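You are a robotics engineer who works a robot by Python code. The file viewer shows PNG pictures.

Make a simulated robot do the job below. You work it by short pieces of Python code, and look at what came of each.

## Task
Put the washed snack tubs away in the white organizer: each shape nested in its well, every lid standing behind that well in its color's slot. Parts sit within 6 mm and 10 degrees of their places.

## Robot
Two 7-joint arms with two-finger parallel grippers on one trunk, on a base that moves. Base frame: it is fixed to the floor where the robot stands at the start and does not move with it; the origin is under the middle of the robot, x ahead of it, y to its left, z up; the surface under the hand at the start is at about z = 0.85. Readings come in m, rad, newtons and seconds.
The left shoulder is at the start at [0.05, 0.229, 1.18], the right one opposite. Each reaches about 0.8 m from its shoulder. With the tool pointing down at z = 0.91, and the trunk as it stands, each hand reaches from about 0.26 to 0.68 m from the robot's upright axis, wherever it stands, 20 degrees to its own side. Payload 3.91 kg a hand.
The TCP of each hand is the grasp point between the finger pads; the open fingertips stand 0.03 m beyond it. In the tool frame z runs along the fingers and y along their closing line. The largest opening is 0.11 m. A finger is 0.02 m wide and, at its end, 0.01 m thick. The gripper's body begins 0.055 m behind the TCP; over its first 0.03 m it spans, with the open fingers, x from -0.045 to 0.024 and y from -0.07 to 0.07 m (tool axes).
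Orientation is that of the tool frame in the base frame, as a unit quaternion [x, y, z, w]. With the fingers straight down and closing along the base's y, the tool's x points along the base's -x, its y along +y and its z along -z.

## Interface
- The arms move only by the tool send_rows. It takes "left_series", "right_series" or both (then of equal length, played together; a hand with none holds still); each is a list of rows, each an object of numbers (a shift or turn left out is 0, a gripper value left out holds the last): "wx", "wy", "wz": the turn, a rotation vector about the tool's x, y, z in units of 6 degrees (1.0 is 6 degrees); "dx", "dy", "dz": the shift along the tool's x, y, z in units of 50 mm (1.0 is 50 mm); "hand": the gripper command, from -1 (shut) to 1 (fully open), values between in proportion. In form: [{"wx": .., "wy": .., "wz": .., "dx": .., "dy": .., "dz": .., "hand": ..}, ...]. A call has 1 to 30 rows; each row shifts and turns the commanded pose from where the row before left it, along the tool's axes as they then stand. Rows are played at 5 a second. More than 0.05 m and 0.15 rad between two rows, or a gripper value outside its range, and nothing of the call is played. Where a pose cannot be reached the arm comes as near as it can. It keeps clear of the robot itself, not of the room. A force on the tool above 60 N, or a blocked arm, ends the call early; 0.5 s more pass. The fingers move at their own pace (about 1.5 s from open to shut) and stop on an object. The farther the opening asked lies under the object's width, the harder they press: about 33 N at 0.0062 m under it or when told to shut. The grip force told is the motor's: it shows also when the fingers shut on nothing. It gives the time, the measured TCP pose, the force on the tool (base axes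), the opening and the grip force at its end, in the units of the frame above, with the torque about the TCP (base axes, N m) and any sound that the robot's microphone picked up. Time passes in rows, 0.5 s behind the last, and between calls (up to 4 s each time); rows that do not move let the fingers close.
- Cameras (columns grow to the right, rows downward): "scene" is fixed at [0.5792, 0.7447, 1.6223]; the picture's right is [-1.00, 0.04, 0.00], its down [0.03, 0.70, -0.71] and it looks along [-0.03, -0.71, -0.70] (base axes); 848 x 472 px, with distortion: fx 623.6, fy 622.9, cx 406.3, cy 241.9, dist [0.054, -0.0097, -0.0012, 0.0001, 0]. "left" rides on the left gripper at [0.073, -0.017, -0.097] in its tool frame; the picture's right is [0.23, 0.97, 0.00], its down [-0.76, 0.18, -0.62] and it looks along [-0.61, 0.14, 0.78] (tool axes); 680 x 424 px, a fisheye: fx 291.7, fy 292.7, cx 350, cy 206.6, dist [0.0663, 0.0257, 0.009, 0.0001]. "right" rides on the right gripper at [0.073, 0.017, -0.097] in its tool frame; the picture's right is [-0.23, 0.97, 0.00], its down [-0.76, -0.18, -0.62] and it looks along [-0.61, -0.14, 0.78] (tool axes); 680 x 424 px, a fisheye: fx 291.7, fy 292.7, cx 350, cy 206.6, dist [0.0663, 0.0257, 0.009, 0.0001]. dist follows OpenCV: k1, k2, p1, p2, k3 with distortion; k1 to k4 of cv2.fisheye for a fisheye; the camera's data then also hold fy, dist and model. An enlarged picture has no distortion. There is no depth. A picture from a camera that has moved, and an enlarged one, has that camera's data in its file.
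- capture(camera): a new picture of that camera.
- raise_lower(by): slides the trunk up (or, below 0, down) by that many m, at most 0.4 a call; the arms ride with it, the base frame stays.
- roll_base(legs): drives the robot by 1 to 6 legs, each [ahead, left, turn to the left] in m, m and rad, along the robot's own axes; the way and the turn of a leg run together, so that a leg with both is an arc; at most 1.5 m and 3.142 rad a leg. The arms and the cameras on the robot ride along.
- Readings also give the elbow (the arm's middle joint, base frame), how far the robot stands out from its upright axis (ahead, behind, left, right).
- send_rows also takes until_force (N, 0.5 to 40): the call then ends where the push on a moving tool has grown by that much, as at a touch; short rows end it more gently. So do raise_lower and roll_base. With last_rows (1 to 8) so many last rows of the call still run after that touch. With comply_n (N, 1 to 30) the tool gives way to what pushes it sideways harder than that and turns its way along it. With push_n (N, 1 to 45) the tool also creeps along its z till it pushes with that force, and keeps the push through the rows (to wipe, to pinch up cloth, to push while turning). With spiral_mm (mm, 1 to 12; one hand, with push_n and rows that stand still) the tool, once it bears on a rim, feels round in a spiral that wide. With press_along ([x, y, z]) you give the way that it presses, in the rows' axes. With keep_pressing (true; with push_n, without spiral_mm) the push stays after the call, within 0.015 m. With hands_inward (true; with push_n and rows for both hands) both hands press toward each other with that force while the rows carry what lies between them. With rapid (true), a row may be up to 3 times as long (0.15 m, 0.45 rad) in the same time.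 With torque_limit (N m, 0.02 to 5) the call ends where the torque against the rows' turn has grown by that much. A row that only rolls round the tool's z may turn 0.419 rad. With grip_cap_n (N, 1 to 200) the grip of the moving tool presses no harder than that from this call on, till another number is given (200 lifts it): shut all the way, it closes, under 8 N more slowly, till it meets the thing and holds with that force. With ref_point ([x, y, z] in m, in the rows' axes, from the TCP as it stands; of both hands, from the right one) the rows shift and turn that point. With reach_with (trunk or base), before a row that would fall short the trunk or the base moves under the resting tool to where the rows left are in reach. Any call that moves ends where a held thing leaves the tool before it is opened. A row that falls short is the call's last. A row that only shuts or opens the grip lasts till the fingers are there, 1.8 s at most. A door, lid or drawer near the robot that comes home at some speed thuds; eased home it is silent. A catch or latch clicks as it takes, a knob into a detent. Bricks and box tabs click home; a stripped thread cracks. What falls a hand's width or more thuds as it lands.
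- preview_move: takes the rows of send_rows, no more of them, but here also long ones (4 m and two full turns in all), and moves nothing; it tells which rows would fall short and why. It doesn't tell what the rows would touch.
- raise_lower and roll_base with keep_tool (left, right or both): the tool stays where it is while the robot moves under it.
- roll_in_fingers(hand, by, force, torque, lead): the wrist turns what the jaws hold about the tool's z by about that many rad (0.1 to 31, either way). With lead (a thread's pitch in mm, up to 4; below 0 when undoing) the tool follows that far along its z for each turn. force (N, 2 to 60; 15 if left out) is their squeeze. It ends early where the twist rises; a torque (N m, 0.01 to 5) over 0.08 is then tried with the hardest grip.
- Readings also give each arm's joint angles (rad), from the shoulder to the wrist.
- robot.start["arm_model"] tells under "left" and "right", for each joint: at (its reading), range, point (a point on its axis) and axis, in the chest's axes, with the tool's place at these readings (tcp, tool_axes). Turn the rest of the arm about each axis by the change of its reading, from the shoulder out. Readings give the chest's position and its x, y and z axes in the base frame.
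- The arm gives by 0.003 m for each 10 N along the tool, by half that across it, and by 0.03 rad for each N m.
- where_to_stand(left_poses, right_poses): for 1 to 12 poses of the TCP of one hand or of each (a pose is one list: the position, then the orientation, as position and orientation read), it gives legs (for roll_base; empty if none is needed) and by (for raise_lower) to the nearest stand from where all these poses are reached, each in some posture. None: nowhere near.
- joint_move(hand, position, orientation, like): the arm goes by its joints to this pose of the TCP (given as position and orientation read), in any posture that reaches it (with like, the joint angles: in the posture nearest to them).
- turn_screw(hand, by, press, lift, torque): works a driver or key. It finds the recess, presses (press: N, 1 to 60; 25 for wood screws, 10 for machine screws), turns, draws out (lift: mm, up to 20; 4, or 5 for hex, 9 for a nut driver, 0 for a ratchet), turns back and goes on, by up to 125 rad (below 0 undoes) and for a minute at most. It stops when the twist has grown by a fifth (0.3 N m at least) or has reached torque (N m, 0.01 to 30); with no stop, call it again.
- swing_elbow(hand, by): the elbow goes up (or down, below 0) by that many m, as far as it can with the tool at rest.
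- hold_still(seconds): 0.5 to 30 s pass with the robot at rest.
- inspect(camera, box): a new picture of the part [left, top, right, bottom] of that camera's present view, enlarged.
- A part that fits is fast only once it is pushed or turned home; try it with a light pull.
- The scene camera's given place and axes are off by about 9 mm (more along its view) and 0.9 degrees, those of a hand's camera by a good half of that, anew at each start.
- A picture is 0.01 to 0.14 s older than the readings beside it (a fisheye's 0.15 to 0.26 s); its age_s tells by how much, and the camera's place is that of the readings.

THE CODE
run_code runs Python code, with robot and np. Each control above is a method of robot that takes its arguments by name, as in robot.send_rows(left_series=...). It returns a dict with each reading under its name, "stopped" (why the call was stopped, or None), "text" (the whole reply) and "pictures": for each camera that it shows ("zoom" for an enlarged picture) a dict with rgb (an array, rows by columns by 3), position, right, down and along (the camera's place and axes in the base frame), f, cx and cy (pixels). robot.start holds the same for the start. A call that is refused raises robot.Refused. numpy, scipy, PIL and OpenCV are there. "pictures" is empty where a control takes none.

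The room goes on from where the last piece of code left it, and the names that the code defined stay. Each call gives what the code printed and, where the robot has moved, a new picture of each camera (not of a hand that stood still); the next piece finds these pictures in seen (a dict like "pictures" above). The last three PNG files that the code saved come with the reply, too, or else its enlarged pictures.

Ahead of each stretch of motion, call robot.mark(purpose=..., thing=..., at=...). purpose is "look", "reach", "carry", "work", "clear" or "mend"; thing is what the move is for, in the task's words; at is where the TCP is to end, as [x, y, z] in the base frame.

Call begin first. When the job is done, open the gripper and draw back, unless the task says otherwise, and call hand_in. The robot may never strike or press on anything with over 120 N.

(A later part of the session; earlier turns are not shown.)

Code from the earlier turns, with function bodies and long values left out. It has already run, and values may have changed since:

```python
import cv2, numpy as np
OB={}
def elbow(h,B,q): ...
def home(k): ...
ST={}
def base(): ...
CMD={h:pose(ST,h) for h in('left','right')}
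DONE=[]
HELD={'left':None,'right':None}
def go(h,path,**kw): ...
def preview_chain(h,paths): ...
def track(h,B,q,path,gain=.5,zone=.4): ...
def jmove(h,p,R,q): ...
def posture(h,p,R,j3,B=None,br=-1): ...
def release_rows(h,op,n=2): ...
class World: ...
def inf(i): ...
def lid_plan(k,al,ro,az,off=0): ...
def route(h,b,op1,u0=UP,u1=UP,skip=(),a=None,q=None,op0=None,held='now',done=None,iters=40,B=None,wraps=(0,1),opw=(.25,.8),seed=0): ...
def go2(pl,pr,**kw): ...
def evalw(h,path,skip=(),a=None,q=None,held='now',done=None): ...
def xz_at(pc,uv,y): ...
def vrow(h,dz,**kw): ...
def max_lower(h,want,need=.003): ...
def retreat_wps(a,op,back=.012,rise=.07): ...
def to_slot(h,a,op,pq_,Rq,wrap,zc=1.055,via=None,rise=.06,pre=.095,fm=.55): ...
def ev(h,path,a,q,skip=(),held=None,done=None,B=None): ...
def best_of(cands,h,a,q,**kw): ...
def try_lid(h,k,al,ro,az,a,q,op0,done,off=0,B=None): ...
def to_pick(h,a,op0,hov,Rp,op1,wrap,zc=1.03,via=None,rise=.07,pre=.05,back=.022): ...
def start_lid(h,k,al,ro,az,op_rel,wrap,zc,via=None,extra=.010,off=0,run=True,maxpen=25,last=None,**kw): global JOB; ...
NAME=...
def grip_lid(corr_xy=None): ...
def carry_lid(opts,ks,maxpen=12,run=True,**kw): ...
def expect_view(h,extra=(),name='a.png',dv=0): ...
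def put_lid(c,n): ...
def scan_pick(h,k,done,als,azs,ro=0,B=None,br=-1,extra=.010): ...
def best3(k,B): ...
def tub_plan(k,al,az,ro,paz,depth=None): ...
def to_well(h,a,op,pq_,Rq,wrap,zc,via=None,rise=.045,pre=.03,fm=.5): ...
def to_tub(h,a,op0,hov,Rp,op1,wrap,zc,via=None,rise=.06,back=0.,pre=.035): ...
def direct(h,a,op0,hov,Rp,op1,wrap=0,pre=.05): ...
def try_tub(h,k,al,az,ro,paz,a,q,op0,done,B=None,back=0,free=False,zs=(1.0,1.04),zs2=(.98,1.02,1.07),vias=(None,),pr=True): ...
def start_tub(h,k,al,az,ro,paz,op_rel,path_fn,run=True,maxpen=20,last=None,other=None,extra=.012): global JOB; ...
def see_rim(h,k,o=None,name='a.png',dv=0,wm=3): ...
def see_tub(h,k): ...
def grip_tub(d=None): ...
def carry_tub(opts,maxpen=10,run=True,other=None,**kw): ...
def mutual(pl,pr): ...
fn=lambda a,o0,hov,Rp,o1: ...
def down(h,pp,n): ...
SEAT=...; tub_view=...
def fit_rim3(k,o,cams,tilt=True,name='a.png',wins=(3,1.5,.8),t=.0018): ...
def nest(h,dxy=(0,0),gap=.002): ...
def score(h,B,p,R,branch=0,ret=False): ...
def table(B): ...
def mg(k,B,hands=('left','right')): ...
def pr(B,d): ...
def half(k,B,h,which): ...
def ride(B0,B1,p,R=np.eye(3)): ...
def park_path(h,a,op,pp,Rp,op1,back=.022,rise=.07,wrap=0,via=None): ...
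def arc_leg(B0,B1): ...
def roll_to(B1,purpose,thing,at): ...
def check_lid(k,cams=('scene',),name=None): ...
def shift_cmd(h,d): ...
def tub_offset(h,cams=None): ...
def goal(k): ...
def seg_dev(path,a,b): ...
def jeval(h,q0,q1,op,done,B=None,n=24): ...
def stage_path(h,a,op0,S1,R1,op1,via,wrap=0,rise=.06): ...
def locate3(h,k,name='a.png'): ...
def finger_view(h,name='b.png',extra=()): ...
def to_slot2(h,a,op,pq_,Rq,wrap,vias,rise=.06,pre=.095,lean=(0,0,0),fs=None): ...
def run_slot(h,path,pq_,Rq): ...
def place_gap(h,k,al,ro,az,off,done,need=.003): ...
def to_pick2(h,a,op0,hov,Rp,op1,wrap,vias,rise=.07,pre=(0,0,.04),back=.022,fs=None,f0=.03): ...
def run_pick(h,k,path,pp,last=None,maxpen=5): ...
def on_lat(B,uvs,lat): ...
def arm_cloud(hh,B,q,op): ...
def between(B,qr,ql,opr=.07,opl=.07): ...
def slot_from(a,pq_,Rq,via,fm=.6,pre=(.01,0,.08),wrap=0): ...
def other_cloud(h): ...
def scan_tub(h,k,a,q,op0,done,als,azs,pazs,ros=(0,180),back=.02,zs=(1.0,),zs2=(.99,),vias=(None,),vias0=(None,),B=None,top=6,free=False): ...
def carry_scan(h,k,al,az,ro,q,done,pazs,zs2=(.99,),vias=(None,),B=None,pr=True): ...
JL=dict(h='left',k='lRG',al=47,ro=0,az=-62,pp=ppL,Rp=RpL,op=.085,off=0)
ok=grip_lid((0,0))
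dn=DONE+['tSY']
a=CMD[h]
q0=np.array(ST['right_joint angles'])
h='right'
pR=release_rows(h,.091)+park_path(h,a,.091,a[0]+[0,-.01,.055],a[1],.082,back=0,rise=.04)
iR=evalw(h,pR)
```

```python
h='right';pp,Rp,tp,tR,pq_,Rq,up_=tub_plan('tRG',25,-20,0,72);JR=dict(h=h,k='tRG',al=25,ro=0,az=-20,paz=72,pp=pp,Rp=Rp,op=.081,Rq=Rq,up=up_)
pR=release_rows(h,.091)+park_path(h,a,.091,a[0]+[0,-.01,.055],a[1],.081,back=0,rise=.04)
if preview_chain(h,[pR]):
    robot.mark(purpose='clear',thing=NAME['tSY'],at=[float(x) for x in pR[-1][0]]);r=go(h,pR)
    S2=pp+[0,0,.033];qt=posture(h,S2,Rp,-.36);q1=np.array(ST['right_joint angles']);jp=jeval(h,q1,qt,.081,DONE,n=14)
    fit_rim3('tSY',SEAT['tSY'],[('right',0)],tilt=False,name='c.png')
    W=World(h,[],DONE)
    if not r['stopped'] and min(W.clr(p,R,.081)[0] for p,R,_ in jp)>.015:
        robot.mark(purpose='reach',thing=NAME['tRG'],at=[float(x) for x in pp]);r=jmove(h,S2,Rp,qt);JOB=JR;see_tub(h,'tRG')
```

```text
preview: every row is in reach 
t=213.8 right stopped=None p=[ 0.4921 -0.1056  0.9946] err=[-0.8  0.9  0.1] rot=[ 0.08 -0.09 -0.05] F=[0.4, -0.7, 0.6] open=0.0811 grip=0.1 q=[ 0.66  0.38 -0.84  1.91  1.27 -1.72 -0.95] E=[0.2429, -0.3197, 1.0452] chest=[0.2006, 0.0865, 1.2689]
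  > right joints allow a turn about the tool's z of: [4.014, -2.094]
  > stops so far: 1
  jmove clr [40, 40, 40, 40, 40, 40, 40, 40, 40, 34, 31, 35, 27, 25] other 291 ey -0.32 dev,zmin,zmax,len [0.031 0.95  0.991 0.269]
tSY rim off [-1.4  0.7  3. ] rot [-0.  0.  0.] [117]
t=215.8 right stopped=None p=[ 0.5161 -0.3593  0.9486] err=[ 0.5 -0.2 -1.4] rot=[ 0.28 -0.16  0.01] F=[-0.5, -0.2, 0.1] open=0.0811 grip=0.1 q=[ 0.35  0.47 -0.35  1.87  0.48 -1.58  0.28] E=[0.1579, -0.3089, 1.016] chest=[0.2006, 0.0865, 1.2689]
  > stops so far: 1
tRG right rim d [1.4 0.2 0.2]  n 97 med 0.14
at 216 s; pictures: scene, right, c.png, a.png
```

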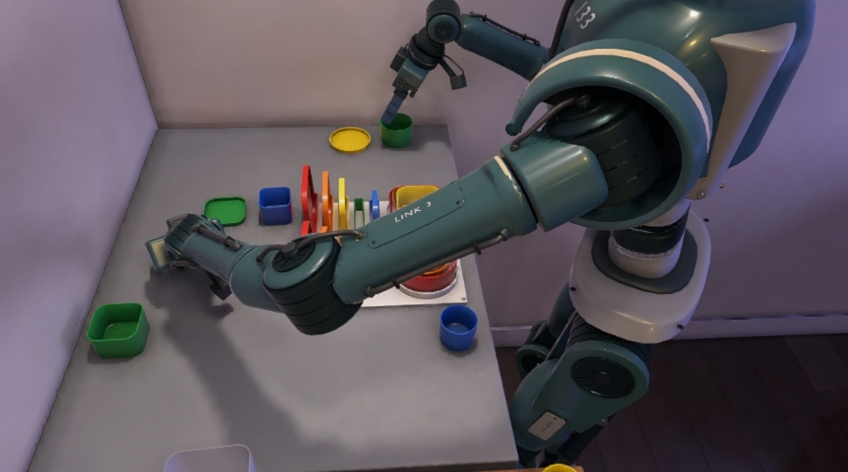

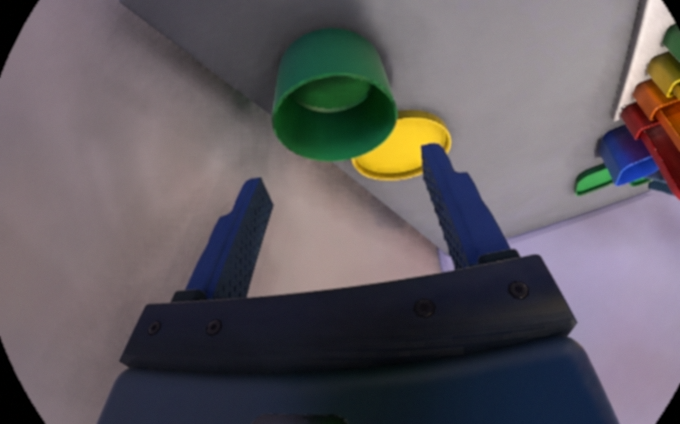

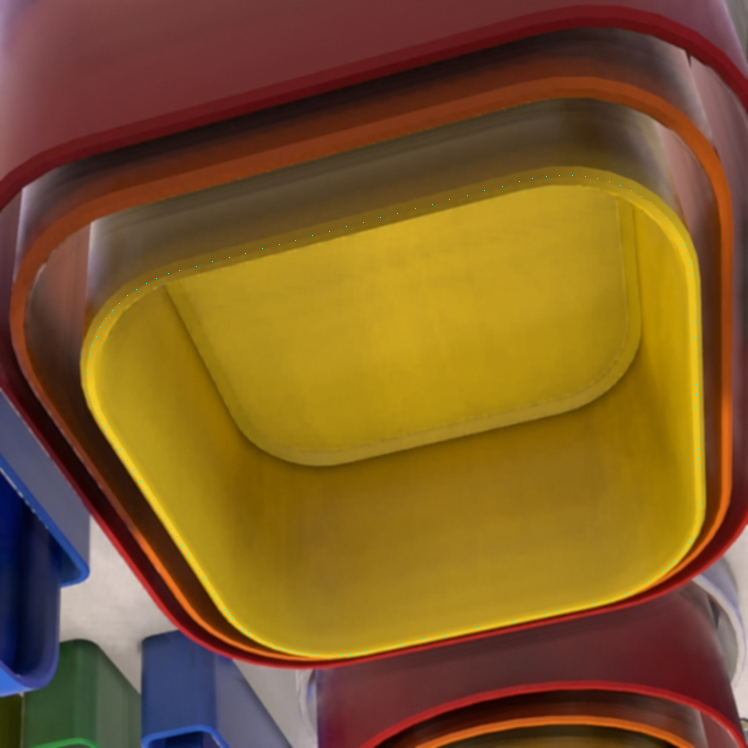

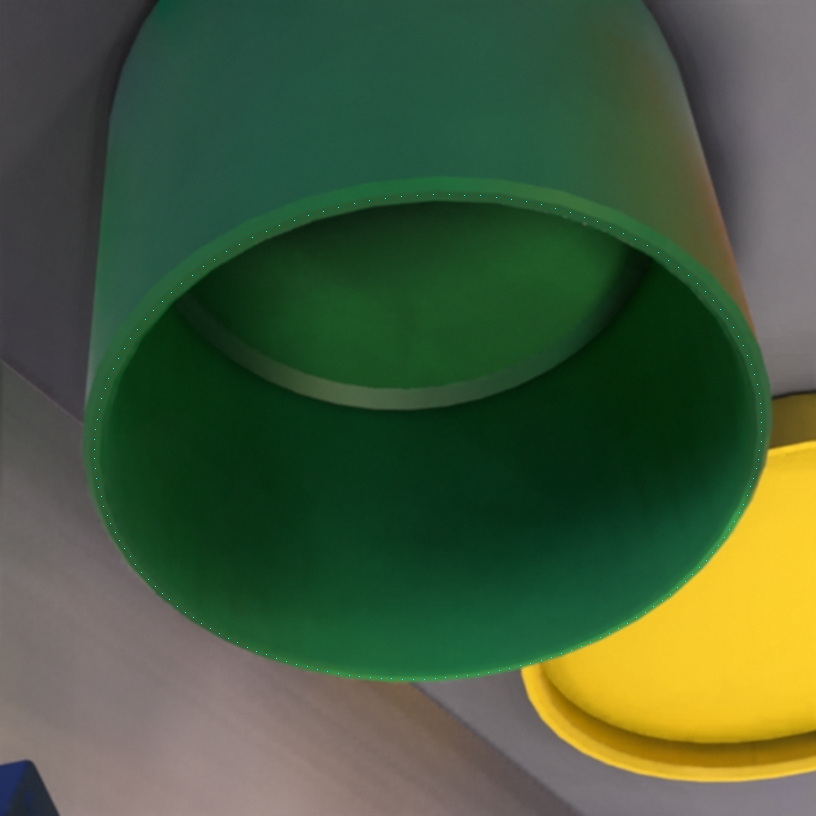

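```python
SEAT['tSY']['z']+=.002;SEAT['tSY']['x']-=.001;JOB=JL
c,n=carry_lid([(0,1.07,None)],['sRG','sRY','sSG'],pre=.07)
```

```text
n=24 pen=0.7 clr=[18.0, 4.0, 259.0] mg=0.13 q4=1.02 ey=0.174 q=[1.53, 0.29, -2.29, 2.23, 0.69, -1.72, -0.43] opt=(0, 1.07, None)
preview: every row is in reach 
t=221.1 left stopped=None p=[0.5719 0.0339 0.9448] err=[-0.5 -1.7  0.5] rot=[-0.14 -0.07 -0.02] F=[0.4, 0.0, -0.7] open=0.0717 grip=33.5 q=[ 1.46  0.33 -2.24  2.22  0.64 -1.77 -0.49] E=[0.6569, 0.1869, 1.2237] chest=[0.2023, 0.0857, 1.2718]
  > left joints allow a turn about the tool's z of: [2.793, -4.014]
  > stops so far: 1
localize left [-1.4 -0.1  0.4] [ 0.02 -0.54 -0.25] [3, 52, 114] med 0.13
by grasp: lRG centre off [ 0.  -0.  35.6] bottom x off 0.1 yaw -0.3 lean -0.1 
lRG fit d [ 0.7 -1.4 -2.5] rot [ 0.  -0.   0.2] n [83] med 0.05
lRG centre off [ 0.7 -1.4 33.1] bottom x off 0.8 yaw -0.1 lean -0.1
at 221 s; pictures: scene, left, a.png
```

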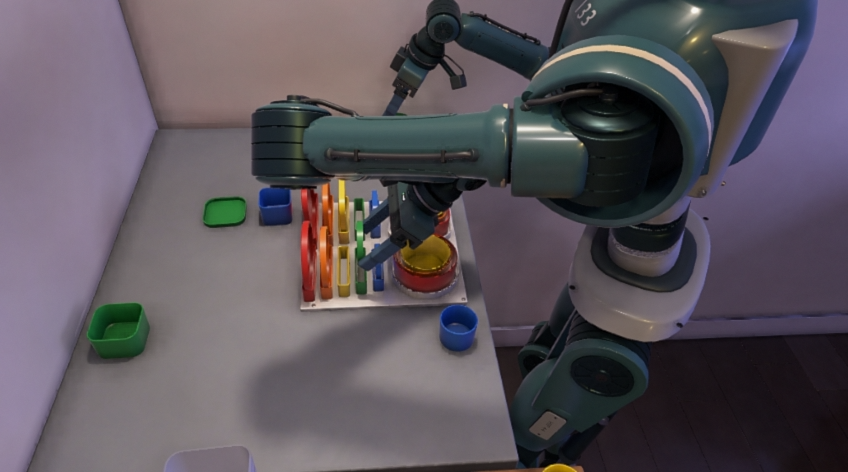

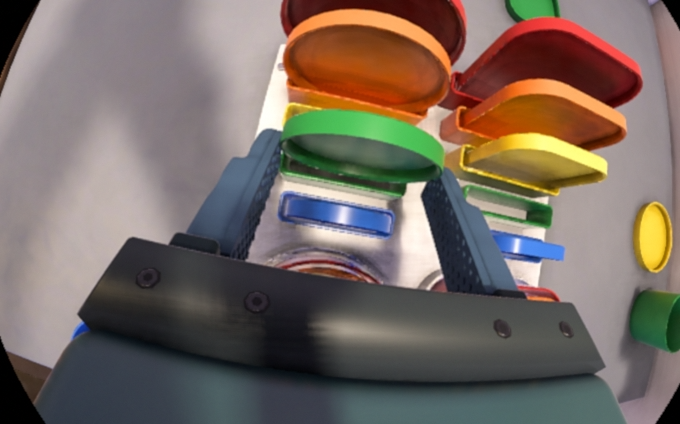

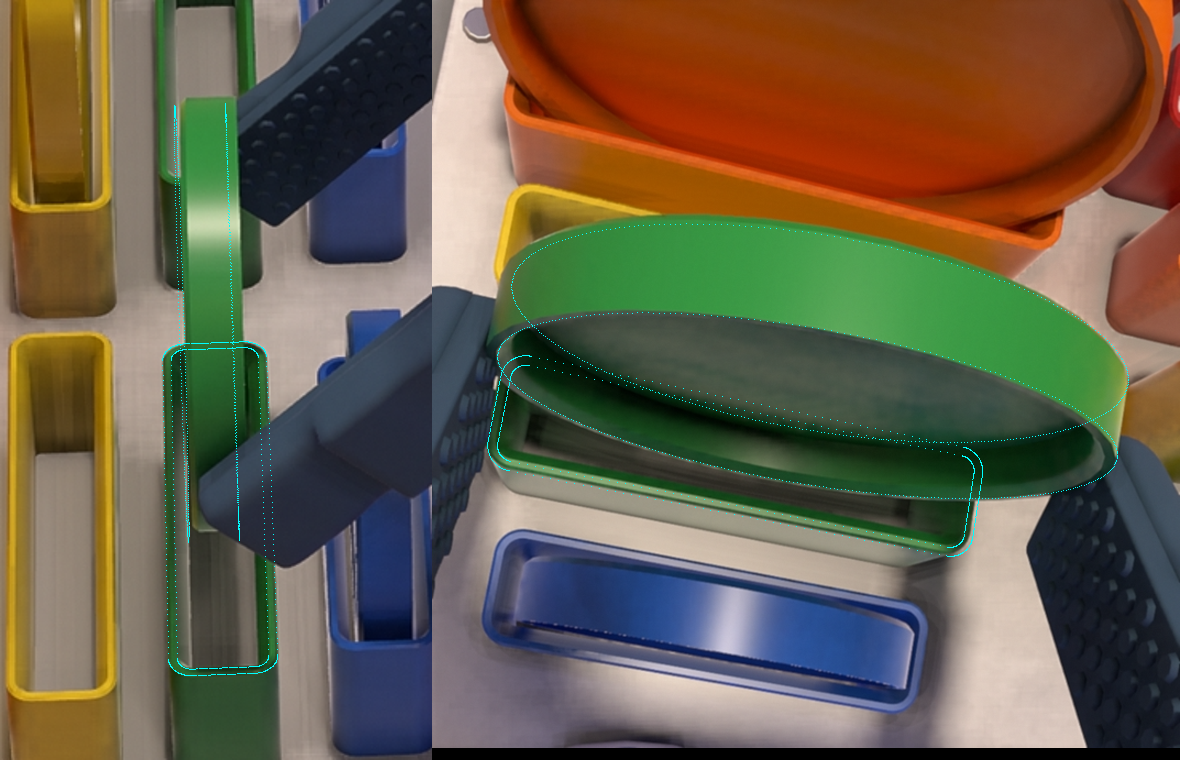

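```python
h='left';r=put_lid(np.array([-.0004,-.0004,.0355]),np.array([1.,0,0]));expect_view(h)
dn=DONE+['lRG'];HELD['left']=None;aL=CMD[h];qL=np.array(ST['left_joint angles']);NO_OTHER=True
ywG=np.degrees(OB['lSG']['yaw'])
for al,ro in((47,0),(43,0),(47,180)): try_lid(h,'lSG',al,ro,ywG-90,aL,qL,.083,dn,off=-.008)
NO_OTHER=False
```

```text
lower 0.0295 of 0.0355
t=222.9 left stopped=None p=[0.5734 0.0358 0.9154] err=[ 0.6 -0.2  0.6] rot=[-0.14 -0.07 -0.02] F=[0.3, -0.3, -0.8] open=0.0718 grip=33.2 q=[ 1.42  0.31 -2.29  2.16  0.6  -1.73 -0.46] E=[0.6557, 0.1818, 1.2088] chest=[0.2, 0.0862, 1.2704]
  > left joints allow a turn about the tool's z of: [2.793, -4.887]
  > stops so far: 1
lSG (47, 0, -86) pick clr 9 
   n=23 pen=1.7 clr=[4.0, 40.0, 7316.0] mg=0.11 q4=0.78 ey=0.178 q=[1.08, 0.44, -1.39, 0.78, 2.05, -0.66, -1.11] opt=(0, 1.06) 
   n=23 pen=3.8 clr=[14.0, 4.0, 7340.0] mg=0.33 q4=0.72 ey=0.076 q=[1.64, -0.05, -2.24, 1.84, 0.99, -1.53, -0.53] opt=(0, 1.07)
lSG (43, 0, -86) pick clr 9 
   n=22 pen=1.1 clr=[4.0, 40.0, 7319.0] mg=0.12 q4=0.77 ey=0.178 q=[1.11, 0.42, -1.42, 0.77, 1.96, -0.7, -1.01] opt=(0, 1.06) 
   n=23 pen=2.0 clr=[14.0, 4.0, 7346.0] mg=0.32 q4=0.71 ey=0.071 q=[1.59, -0.07, -2.24, 1.82, 0.93, -1.62, -0.51] opt=(0, 1.07)
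lSG (47, 180, -86) pick clr 9 
   n=18 pen=274.1 clr=[4.0, 40.0, 7314.0] mg=0.0 q4=0.78 ey=0.177 q=[1.41, 0.35, -2.34, 0.78, 0.17, 0.51, -1.64] opt=(0, 1.02) 
   n=23 pen=23.6 clr=[14.0, 4.0, 7340.0] mg=0.0 q4=0.72 ey=0.057 q=[1.72, -0.12, -2.32, 1.84, -2.07, 1.44, -0.47] opt=(0, 1.07)
at 223 s; pictures: scene, left, a.png
```

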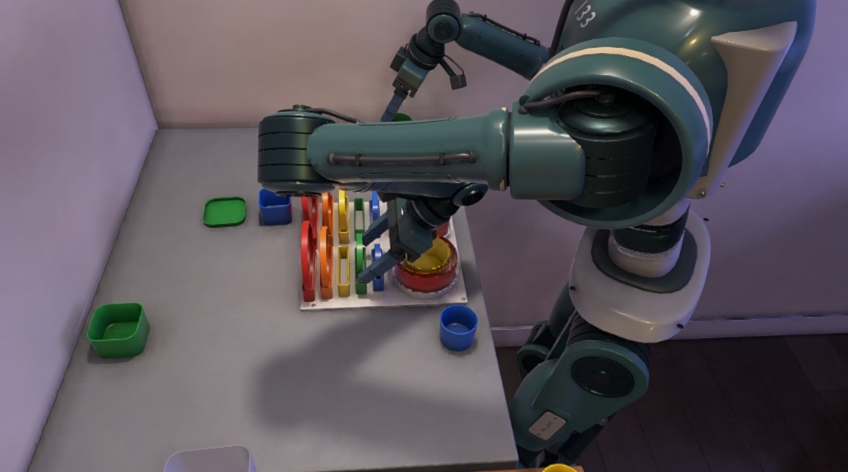

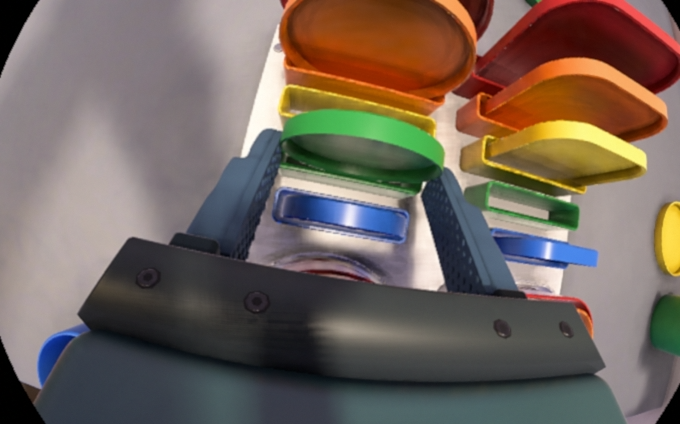

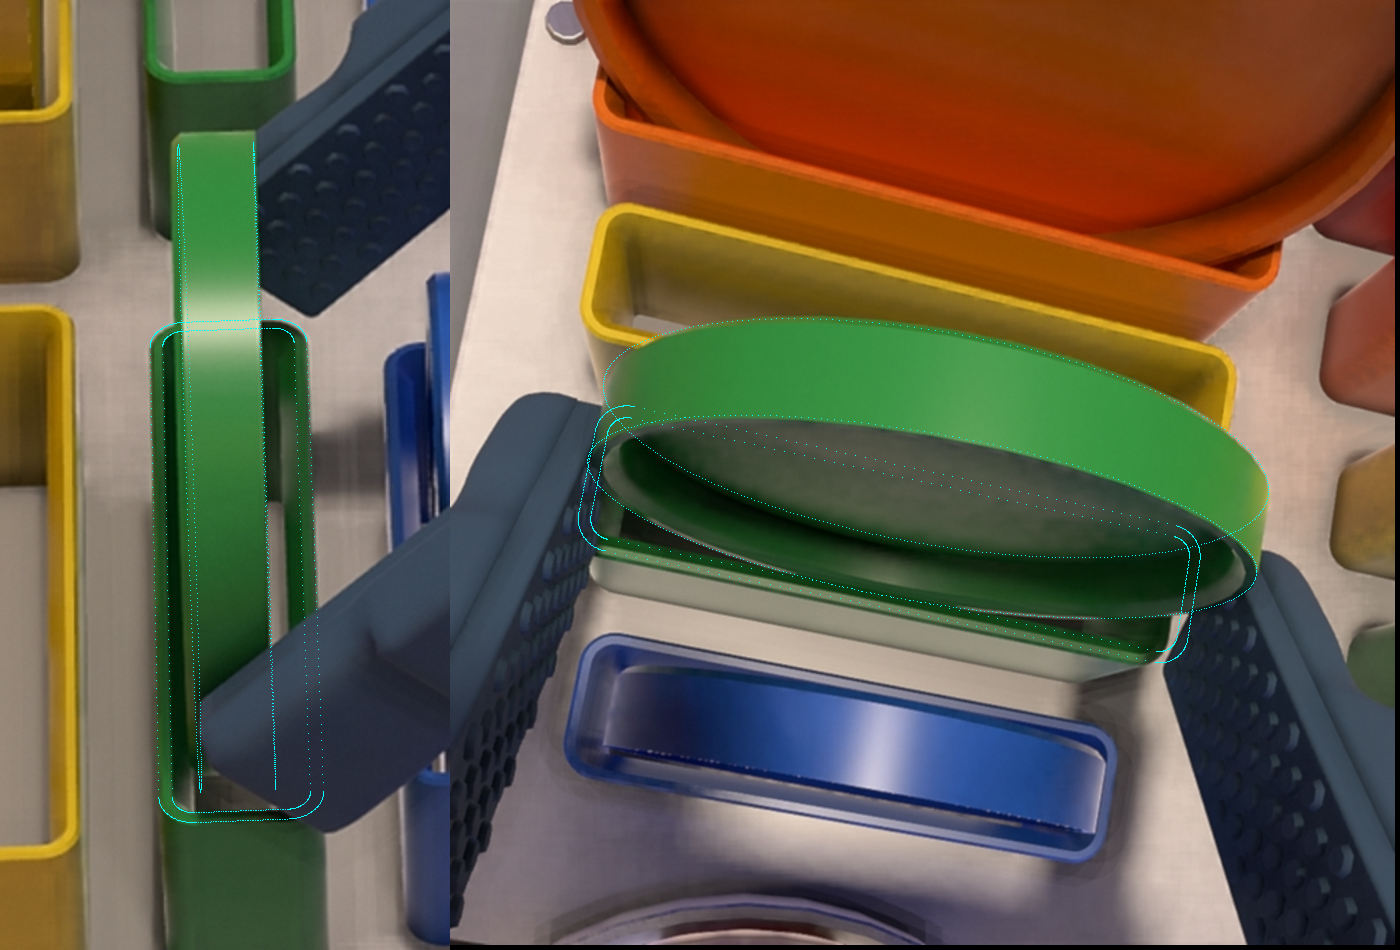

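```python
DONE.append('lRG');k='lSG';pp,Rp,*_=lid_plan(k,45,0,ywG-90,-.008);JL=JOB=dict(h='left',k=k,al=45,ro=0,az=ywG-90,pp=pp,Rp=Rp,op=.084,off=-.008)
path=release_rows(h,.083)+to_pick(h,aL,.083,pp+[0,0,.022],Rp,.084,0,1.055,rise=.06)
if run_pick(h,k,path,pp,'lRG'): JL['seen']=locate3(h,k)
```

```text
n=24 pen=0.9 clr=[4.0, 40.0, 260.0] mg=0.12 q4=0.78 ey=0.179 q=[1.09, 0.43, -1.4, 0.78, 2.0, -0.68, -1.06]
   hand [4, 4, 12, 28, 37, 40, 40, 40, 40, 37, 39, 39, 32, 28, 34, 40, 40, 40, 40, 32, 15, 9, 9, 9]
preview: every row is in reach 
t=228.2 left stopped=None p=[ 0.8401 -0.1146  0.9014] err=[-0.6 -1.2  0.4] rot=[-0.    0.03 -0.22] F=[-1.3, 0.1, -0.5] open=0.083 grip=0.0 q=[ 1.05  0.43 -1.31  0.79  1.9  -0.71 -1.03] E=[0.6346, 0.2265, 1.1312] chest=[0.2012, 0.0867, 1.2703]
  > left joints allow a turn about the tool's z of: [1.92, -4.363]
  > stops so far: 1
lSG fit d [ 0.1  0.5 -0.1] rot [ 0. -0. -0.] n [103] med 0.04
at 228 s; pictures: scene, left, a.png
```

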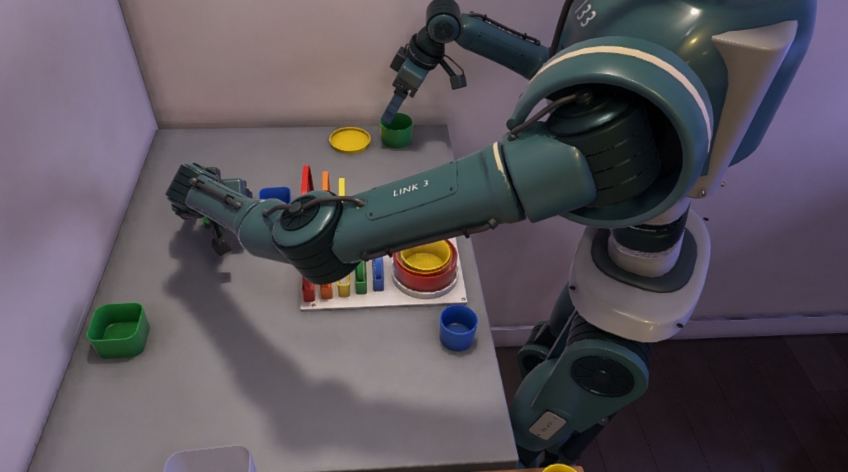

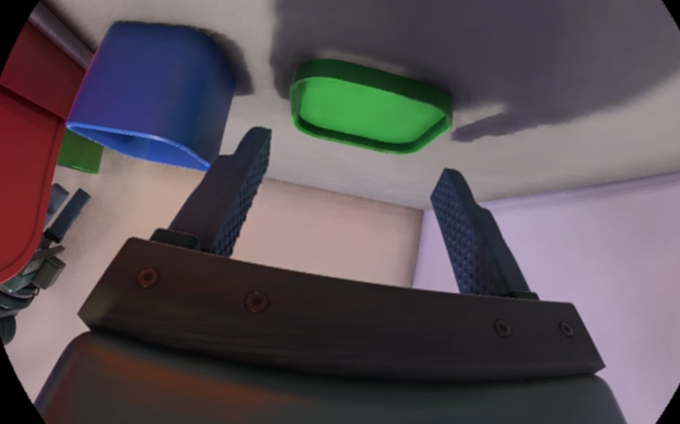

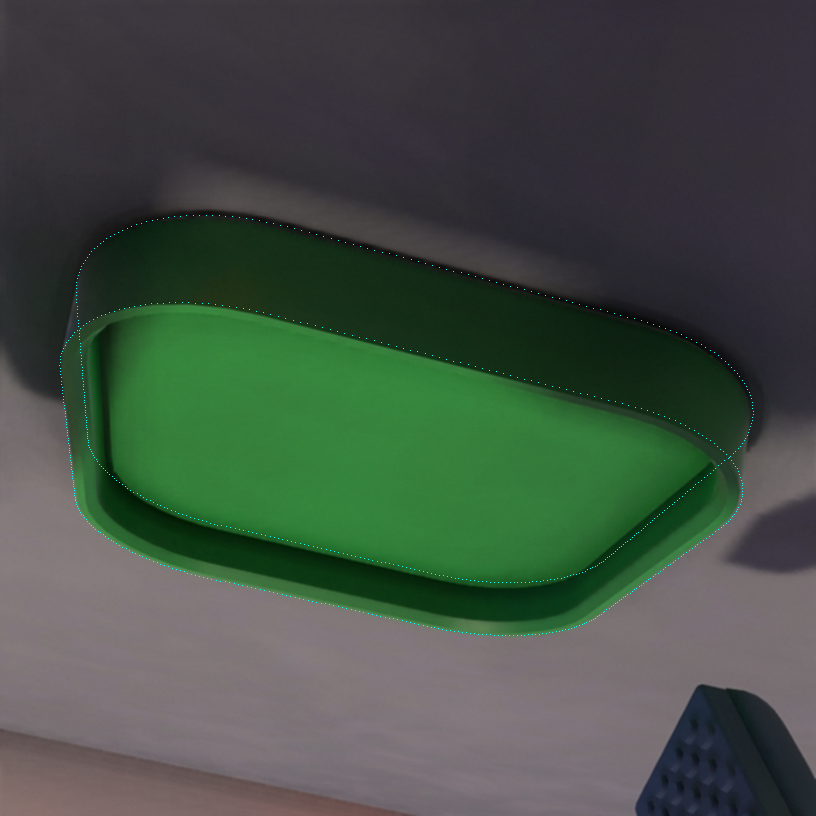

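```python
JOB=JL;okL=grip_lid();print(okL)
JOB=JR;h='right';robot.mark(purpose='reach',thing=NAME['tRG'],at=[float(x) for x in JR['pp']]);see_tub(h,'tRG')
e=np.array([JOB['seen']['x'],JOB['seen']['y']])-home('tRG')[0][:2];shift_cmd(h,[-e[0]*700,-e[1]*700,-.4]);ok=grip_tub(np.zeros(3));print(ok)
if ok:
    ok=carry_tub([(0,zc,v) for zc in(1.0,1.012) for v in(None,(.485,-.16))],maxpen=4)
    if ok: tub_view('right')
```

```text
t=229.5 left stopped=None p=[ 0.8394 -0.1145  0.88  ] err=[-1.3 -1.4  1. ] rot=[-0.11  0.07 -0.32] F=[-0.1, 0.3, 0.6] open=0.083 grip=0.1 q=[ 1.02  0.37 -1.27  0.68  1.92 -0.72 -1.13] E=[0.6274, 0.2143, 1.1189] chest=[0.2012, 0.0867, 1.2703]
  > left joints allow a turn about the tool's z of: [1.92, -4.363]
  > stops so far: 1
t=230.2 left stopped=None p=[ 0.8394 -0.1146  0.88  ] err=[-1.3 -1.5  1. ] rot=[-0.    0.03 -0.22] F=[-0.3, -0.6, 0.2] open=0.0726 grip=32.9 q=[ 1.02  0.37 -1.27  0.68  1.92 -0.72 -1.13] E=[0.6274, 0.2143, 1.1189] chest=[0.2012, 0.0867, 1.2703]
  > left joints allow a turn about the tool's z of: [1.92, -4.363]
  > stops so far: 1
lSG fit d [ 0.1  1.6 -0.5] rot [-0.  -0.2  0. ] n [69] med 0.04
in tool frame [ 6.5  0.2 35.7] axis [-0.706 -0.003 -0.708] xaxis [-0.708  0.     0.706]
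world diff [ 0.1  1.5 -0.5]
True
tRG right rim d [1.5 0.2 0.1]  n 98 med 0.13
t=232.1 right stopped=None p=[ 0.5154 -0.3591  0.9176] err=[-0.2 -0.   0.6] rot=[ 0.21 -0.23  0.25] F=[-0.4, -0.5, 1.1] open=0.0811 grip=0.0 q=[ 0.3   0.46 -0.37  1.81  0.45 -1.47  0.26] E=[0.1481, -0.3023, 1.0088] chest=[0.2012, 0.0867, 1.2703]
  > right joints allow a turn about the tool's z of: [1.745, -3.84]
  > stops so far: 1
t=232.8 right stopped=None p=[ 0.5154 -0.3591  0.9176] err=[-0.2 -0.   0.6] rot=[ 0.21 -0.23  0.25] F=[-0.1, -0.5, -0.3] open=0.0664 grip=32.6 q=[ 0.3   0.46 -0.37  1.81  0.45 -1.47  0.26] E=[0.1481, -0.3023, 1.0088] chest=[0.2012, 0.0867, 1.2703]
  > right joints allow a turn about the tool's z of: [1.745, -3.84]
  > stops so far: 1
True
n=17 pen=0.0 clr=[31.0, 4.0, 153.0] mg=0.28 q4=1.82 ey=-0.315 q=[0.67, 0.13, -1.16, 1.98, 0.9, -1.63, -0.31] opt=(0, 1.0, (0.485, -0.16))
preview: every row is in reach 
t=236.6 right stopped=None p=[0.4892 0.0318 0.9835] err=[-0.8  0.6 -0. ] rot=[0.04 0.07 0.07] F=[0.0, -0.2, -0.1] open=0.0664 grip=33.3 q=[ 0.6   0.1  -1.1   1.98  0.84 -1.69 -0.36] E=[0.2798, -0.2404, 1.0165] chest=[0.2023, 0.0863, 1.2682]
  > right joints allow a turn about the tool's z of: [1.222, -2.967]
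  > stops so far: 1
at 237 s; pictures: scene, right, left, a.png
```

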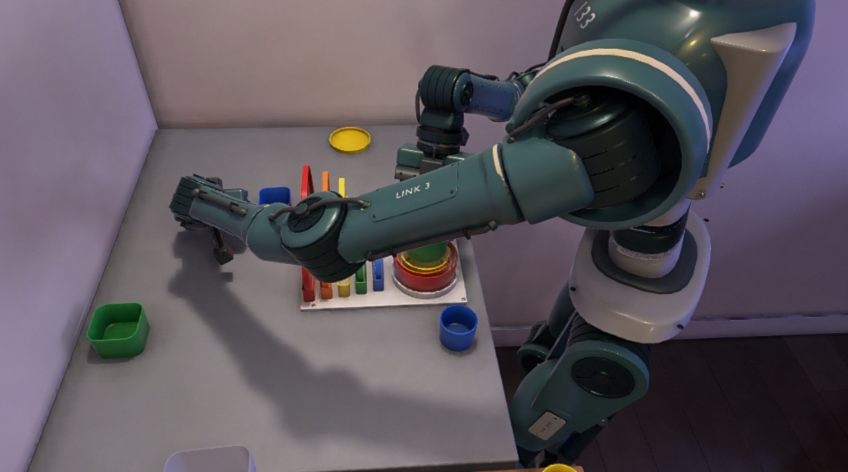

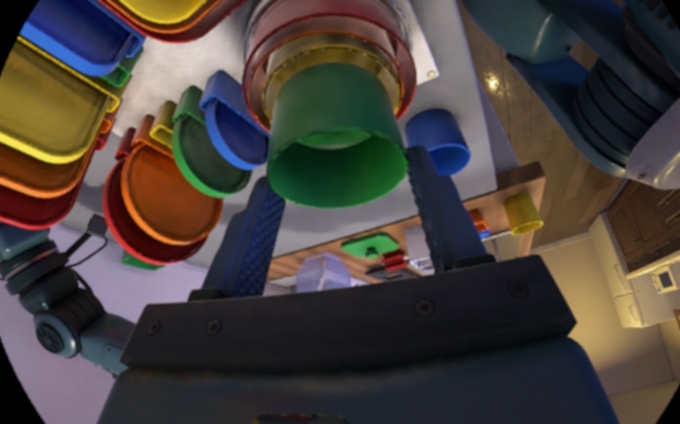

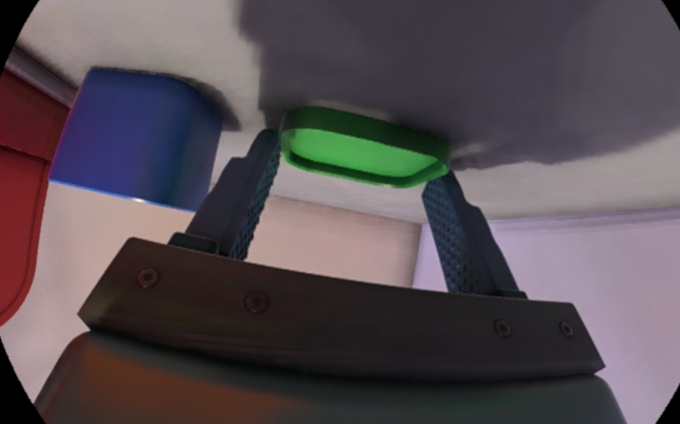

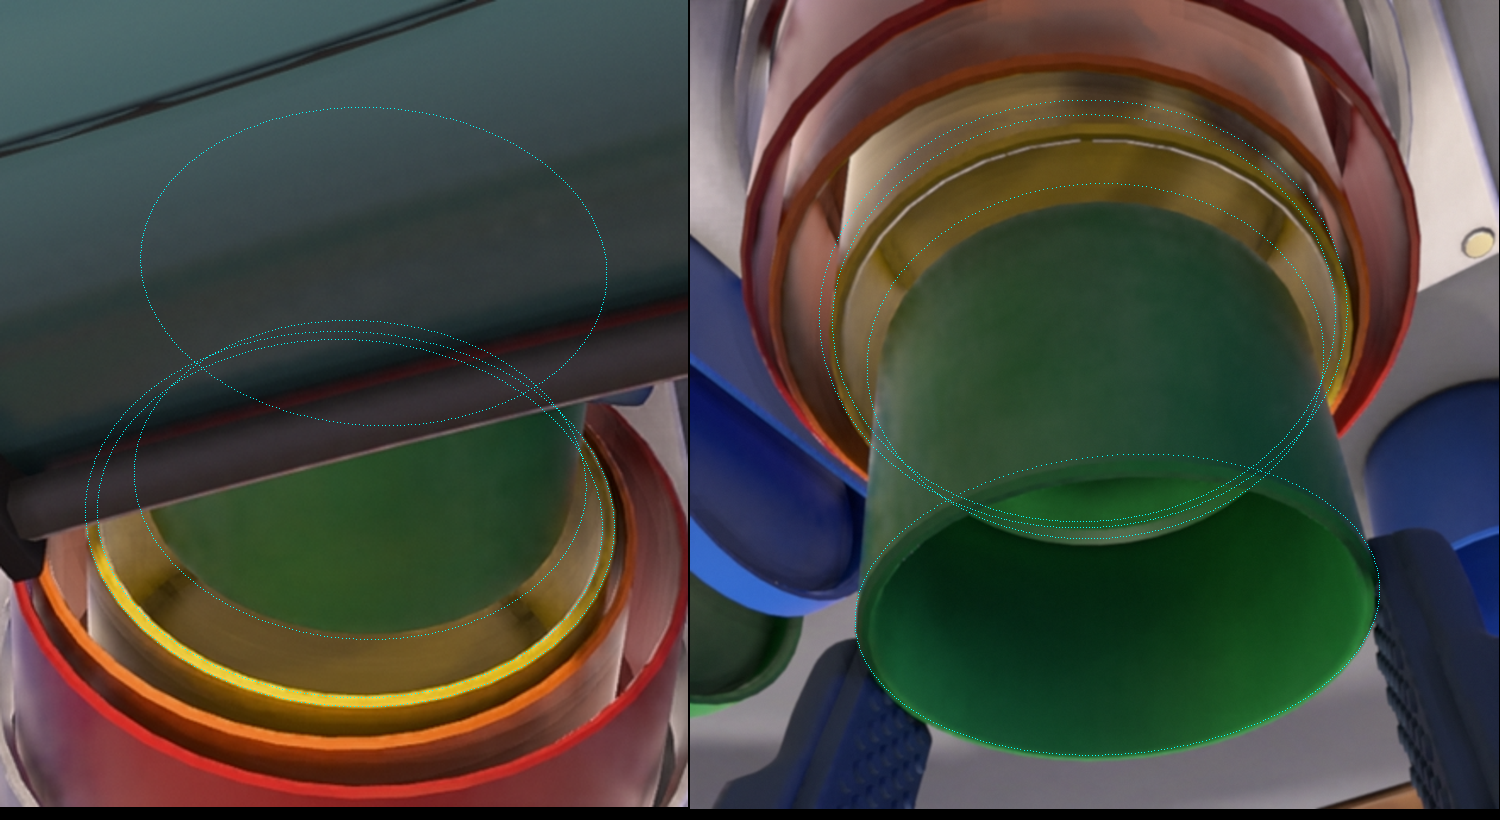

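```python
SEAT['tRY']['z']+=.0022;SEAT['tRY']['y']+=.0018;FLOOR=.0034
r=nest('right',(.0010,.0010));tub_view('right')
HELD['right']=None;dn=DONE+['tRG'];h='right';a=CMD[h];q0=np.array(ST['right_joint angles']);NO_OTHER=True
for al,ro,az in((47,0,-20),(47,0,-40),(47,0,-60),(47,0,-80),(47,180,-40),(47,180,-80),(45,0,0)): try_lid(h,'lRY',al,ro,az,a,q0,.08,dn+['lSG'])
NO_OTHER=False
```

```text
lower 0.0397
t=238.8 right stopped=None p=[0.4918 0.0323 0.9438] err=[ 0.8  0.1 -0. ] rot=[0.04 0.07 0.07] F=[-0.3, 0.1, -0.2] open=0.0664 grip=32.9 q=[ 0.55  0.13 -1.14  1.92  0.8  -1.59 -0.42] E=[0.2651, -0.2415, 1.0092] chest=[0.2023, 0.0862, 1.2682]
  > right joints allow a turn about the tool's z of: [1.396, -6.109]
  > stops so far: 1
lRY (47, 0, -20) pick clr 17 
   n=19 pen=0.1 clr=[4.0, 40.0, 7749.0] mg=0.23 q4=1.63 ey=-0.346 q=[0.4, 0.48, -0.65, 1.63, 0.23, -0.94, 0.53] opt=(0, 1.02) 
   n=32 pen=378.2 clr=[7.0, 4.0, 7674.0] mg=0.34 q4=1.6 ey=-0.367 q=[1.22, -0.06, -1.88, 1.76, 0.4, -1.29, -1.58] opt=(1, 1.04)
lRY (47, 0, -40) pick clr 17 
   n=22 pen=0.1 clr=[4.0, 40.0, 7744.0] mg=0.19 q4=1.6 ey=-0.352 q=[0.54, 0.46, -0.89, 1.6, -0.02, -1.18, 1.09] opt=(0, 1.02) 
   n=34 pen=492.2 clr=[5.0, 4.0, 7674.0] mg=0.3 q4=1.56 ey=-0.369 q=[1.33, -0.1, -1.97, 1.76, 0.46, -1.24, -1.46] opt=(1, 1.04)
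lRY (47, 0, -60) pick clr 17 
   n=24 pen=24.5 clr=[5.0, 40.0, 7740.0] mg=0.13 q4=1.47 ey=-0.357 q=[0.77, 0.39, -1.19, 1.47, 0.03, -1.45, 1.55] opt=(0, 1.02) 
   n=36 pen=462.0 clr=[6.0, 4.0, 7673.0] mg=0.24 q4=1.43 ey=-0.368 q=[1.45, -0.16, -2.07, 1.76, 0.52, -1.17, -1.33] opt=(1, 1.04)
lRY (47, 0, -80) pick clr 17 
   n=27 pen=11.0 clr=[5.0, 40.0, 7729.0] mg=0.09 q4=1.23 ey=-0.355 q=[1.03, 0.26, -1.51, 1.23, 0.33, -1.62, 1.96] opt=(0, 1.02) 
   n=38 pen=66.4 clr=[15.0, 4.0, 7672.0] mg=0.17 q4=1.19 ey=-0.359 q=[1.57, -0.22, -2.16, 1.76, 0.58, -1.1, -1.21] opt=(1, 1.04)
lRY (47, 180, -40) pick clr -9 
   n=19 pen=1378.2 clr=[-29.0, 40.0, 7743.0] mg=0.25 q4=1.6 ey=-0.404 q=[1.03, 0.6, -1.6, 1.6, 0.22, -1.13, -1.55] opt=(0, 1.02) 
   n=26 pen=1195.6 clr=[-24.0, 4.0, 7683.0] mg=0.24 q4=1.57 ey=-0.398 q=[0.41, -0.09, -1.19, 1.76, -0.13, -1.41, 0.72] opt=(0, 1.04)
lRY (47, 180, -80) pick clr 17 
   n=17 pen=76.2 clr=[4.0, 40.0, 7728.0] mg=0.15 q4=1.23 ey=-0.362 q=[1.22, 0.25, -1.83, 1.23, 0.6, -1.54, -1.01] opt=(0, 1.02) 
   n=23 pen=28.6 clr=[15.0, 4.0, 7679.0] mg=0.27 q4=1.19 ey=-0.357 q=[0.8, -0.0, -1.52, 1.76, 0.14, -1.41, 1.13] opt=(0, 1.04)
lRY (45, 0, 0) pick clr 18 
   n=17 pen=0.0 clr=[5.0, 40.0, 7751.0] mg=0.25 q4=1.55 ey=-0.347 q=[0.41, 0.5, -0.54, 1.55, 0.69, -0.89, -0.09] opt=(0, 1.02) 
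   n=30 pen=251.9 clr=[10.0, 4.0, 7678.0] mg=0.38 q4=1.52 ey=-0.364 q=[1.11, -0.03, -1.81, 1.77, 0.29, -1.33, -1.66] opt=(1, 1.04)
at 239 s; pictures: scene, right, a.png
```

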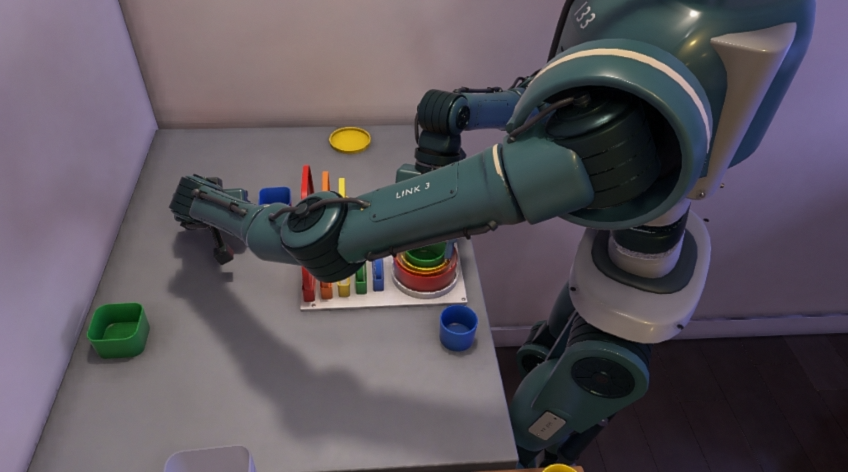

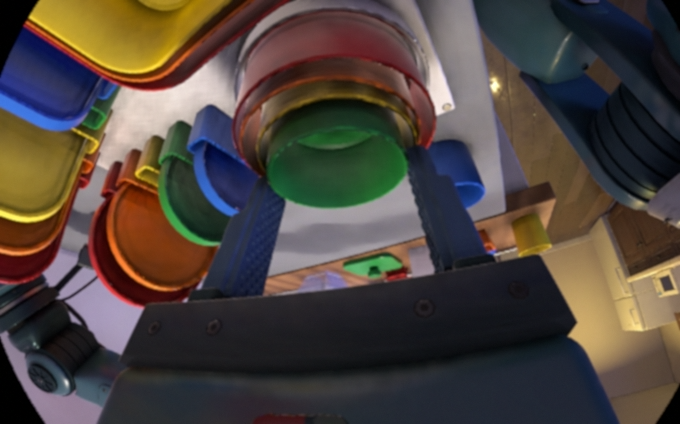

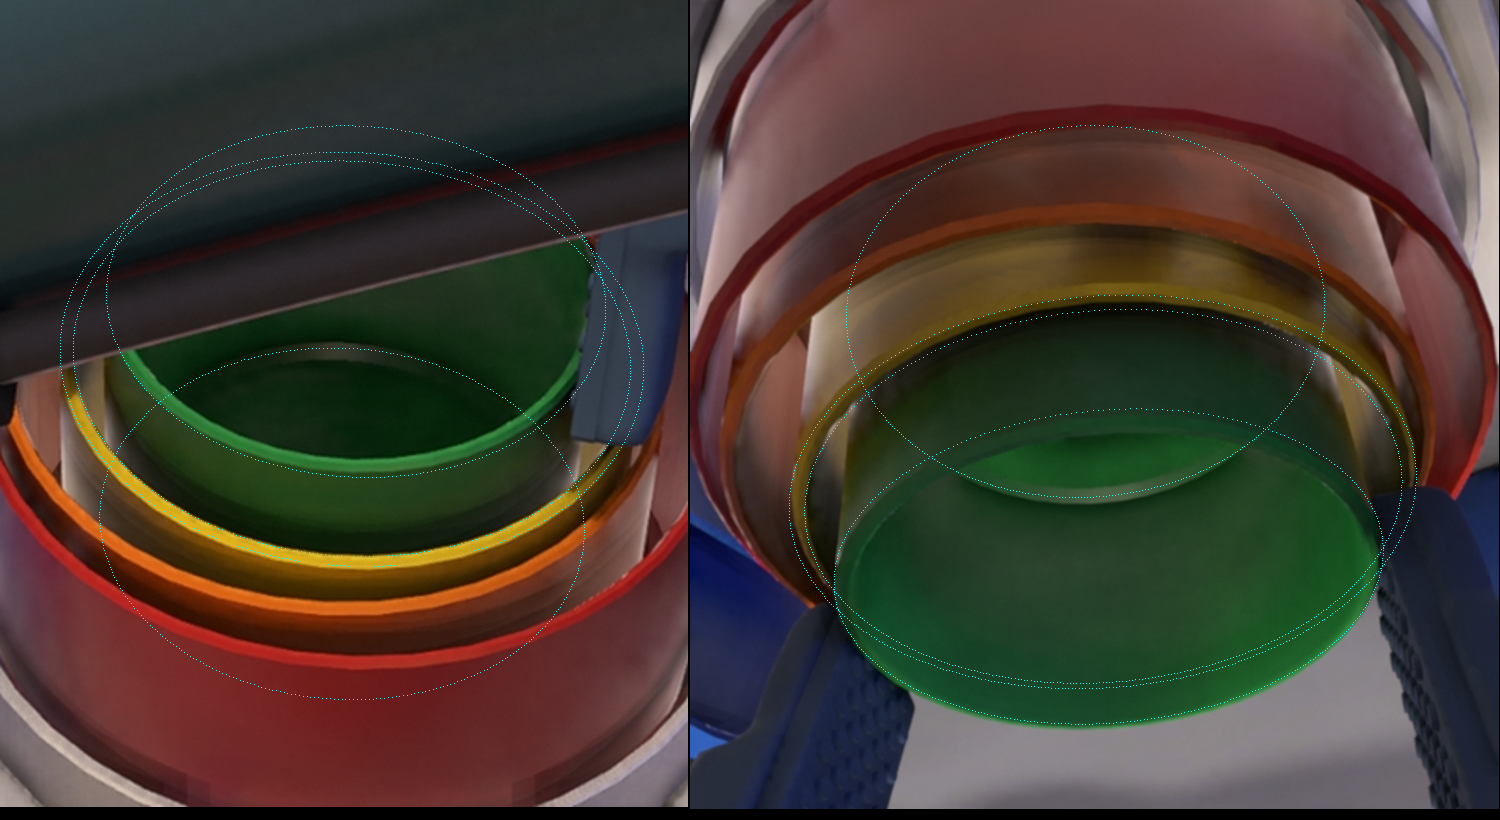

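```python
NO_OTHER=True;k='lRY';dn2=dn+['lSG']
for az in(0,-15):
    pp,Rp,tp,tR,pq_,Rq=lid_plan(k,46,0,az);hov=pp+[0,0,.022]
    p1=to_pick(h,a,.08,hov,Rp,.097,0,1.0,back=0,rise=.05);pen,i1=ev(h,p1,a,q0,done=dn);print(az,inf(i1));q2=track(h,base(),i1['q'],[(pp,Rp,0)])[-1][0]
    for vias,fs in((([(.58,-.22,1.0),(.58,-.09,1.05)]),(.1,.5)),(([(.60,-.22,1.01),(.62,-.09,1.06)]),(.15,.55)),(([(.58,-.22,1.0),(.57,-.06,1.05)]),(.05,.35)),(([(.64,-.24,1.02),(.64,-.1,1.07)]),(.25,.65))):
        for wr in(0,1):
            p2=to_slot2(h,(pp,Rp),0,pq_,Rq,wr,vias,rise=.05,pre=.085,fs=fs);pen,i2=ev(h,p2,(pp,Rp),q2,held=(k,tp,tR,OB[k]['w']),done=dn2);print('    ',vias,fs,wr,inf(i2))
NO_OTHER=False
```

```text
0 n=16 pen=0.1 clr=[5.0, 40.0, 7750.0] mg=0.31 q4=1.55 ey=-0.336 q=[0.38, 0.48, -0.49, 1.55, 0.68, -0.88, -0.12]
     [(0.58, -0.22, 1.0), (0.58, -0.09, 1.05)] (0.1, 0.5) 0 n=31 pen=674.5 clr=[15.0, 4.0, 7659.0] mg=0.0 q4=1.52 ey=-0.315 q=[-0.21, -0.4, -0.69, 1.86, -0.36, -1.12, 3.0]
     [(0.58, -0.22, 1.0), (0.58, -0.09, 1.05)] (0.1, 0.5) 1 n=31 pen=7.7 clr=[15.0, 4.0, 7677.0] mg=0.36 q4=1.52 ey=-0.323 q=[1.15, -0.04, -1.83, 1.76, 0.33, -1.31, -1.63]
     [(0.6, -0.22, 1.01), (0.62, -0.09, 1.06)] (0.15, 0.55) 0 n=30 pen=681.3 clr=[15.0, 4.0, 7655.0] mg=0.0 q4=1.52 ey=-0.315 q=[-0.21, -0.4, -0.69, 1.86, -0.36, -1.12, 3.0]
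     [(0.6, -0.22, 1.01), (0.62, -0.09, 1.06)] (0.15, 0.55) 1 n=30 pen=7.6 clr=[15.0, 4.0, 7676.0] mg=0.36 q4=1.52 ey=-0.325 q=[1.16, -0.04, -1.84, 1.76, 0.34, -1.31, -1.63]
     [(0.58, -0.22, 1.0), (0.57, -0.06, 1.05)] (0.05, 0.35) 0 n=32 pen=685.2 clr=[15.0, 4.0, 7653.0] mg=0.0 q4=1.52 ey=-0.315 q=[-0.21, -0.4, -0.69, 1.86, -0.36, -1.12, 3.0]
     [(0.58, -0.22, 1.0), (0.57, -0.06, 1.05)] (0.05, 0.35) 1 n=32 pen=7.8 clr=[15.0, 4.0, 7676.0] mg=0.35 q4=1.52 ey=-0.317 q=[1.19, -0.05, -1.86, 1.76, 0.36, -1.3, -1.59]
     [(0.64, -0.24, 1.02), (0.64, -0.1, 1.07)] (0.25, 0.65) 0 n=30 pen=679.7 clr=[15.0, 4.0, 7656.0] mg=0.0 q4=1.52 ey=-0.315 q=[-0.21, -0.4, -0.69, 1.86, -0.36, -1.12, 3.0]
     [(0.64, -0.24, 1.02), (0.64, -0.1, 1.07)] (0.25, 0.65) 1 n=30 pen=8.4 clr=[15.0, 4.0, 7676.0] mg=0.37 q4=1.52 ey=-0.34 q=[1.14, -0.03, -1.82, 1.76, 0.33, -1.32, -1.64]
-15 n=17 pen=0.0 clr=[6.0, 40.0, 7747.0] mg=0.29 q4=1.62 ey=-0.332 q=[0.37, 0.45, -0.56, 1.62, 0.33, -0.93, 0.33]
     [(0.58, -0.22, 1.0), (0.58, -0.09, 1.05)] (0.1, 0.5) 0 n=30 pen=693.3 clr=[15.0, 4.0, 7658.0] mg=0.0 q4=1.58 ey=-0.305 q=[-0.21, -0.4, -0.69, 1.86, -0.36, -1.12, 3.0]
     [(0.58, -0.22, 1.0), (0.58, -0.09, 1.05)] (0.1, 0.5) 1 n=32 pen=8.0 clr=[15.0, 4.0, 7677.0] mg=0.35 q4=1.58 ey=-0.318 q=[1.2, -0.05, -1.87, 1.76, 0.36, -1.3, -1.58]
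     [(0.6, -0.22, 1.01), (0.62, -0.09, 1.06)] (0.15, 0.55) 0 n=29 pen=698.0 clr=[15.0, 4.0, 7654.0] mg=0.0 q4=1.58 ey=-0.305 q=[-0.21, -0.4, -0.69, 1.86, -0.36, -1.12, 3.0]
     [(0.6, -0.22, 1.01), (0.62, -0.09, 1.06)] (0.15, 0.55) 1 n=31 pen=7.8 clr=[15.0, 4.0, 7676.0] mg=0.35 q4=1.58 ey=-0.321 q=[1.21, -0.05, -1.88, 1.76, 0.37, -1.29, -1.57]
     [(0.58, -0.22, 1.0), (0.57, -0.06, 1.05)] (0.05, 0.35) 0 n=31 pen=706.8 clr=[15.0, 4.0, 7650.0] mg=0.0 q4=1.58 ey=-0.305 q=[-0.21, -0.4, -0.69, 1.86, -0.36, -1.12, 3.0]
     [(0.58, -0.22, 1.0), (0.57, -0.06, 1.05)] (0.05, 0.35) 1 n=33 pen=8.0 clr=[15.0, 4.0, 7676.0] mg=0.28 q4=1.58 ey=-0.307 q=[1.25, -0.07, -1.91, 1.76, 0.39, -1.28, -1.54]
     [(0.64, -0.24, 1.02), (0.64, -0.1, 1.07)] (0.25, 0.65) 0 n=28 pen=678.1 clr=[15.0, 4.0, 7655.0] mg=0.0 q4=1.58 ey=-0.305 q=[-0.21, -0.4, -0.69, 1.86, -0.36, -1.12, 3.0]
     [(0.64, -0.24, 1.02), (0.64, -0.1, 1.07)] (0.25, 0.65) 1 n=31 pen=8.4 clr=[15.0, 4.0, 7676.0] mg=0.35 q4=1.58 ey=-0.34 q=[1.2, -0.05, -1.87, 1.76, 0.36, -1.3, -1.58]
at 239 s; pictures: none, as the robot has not moved
```

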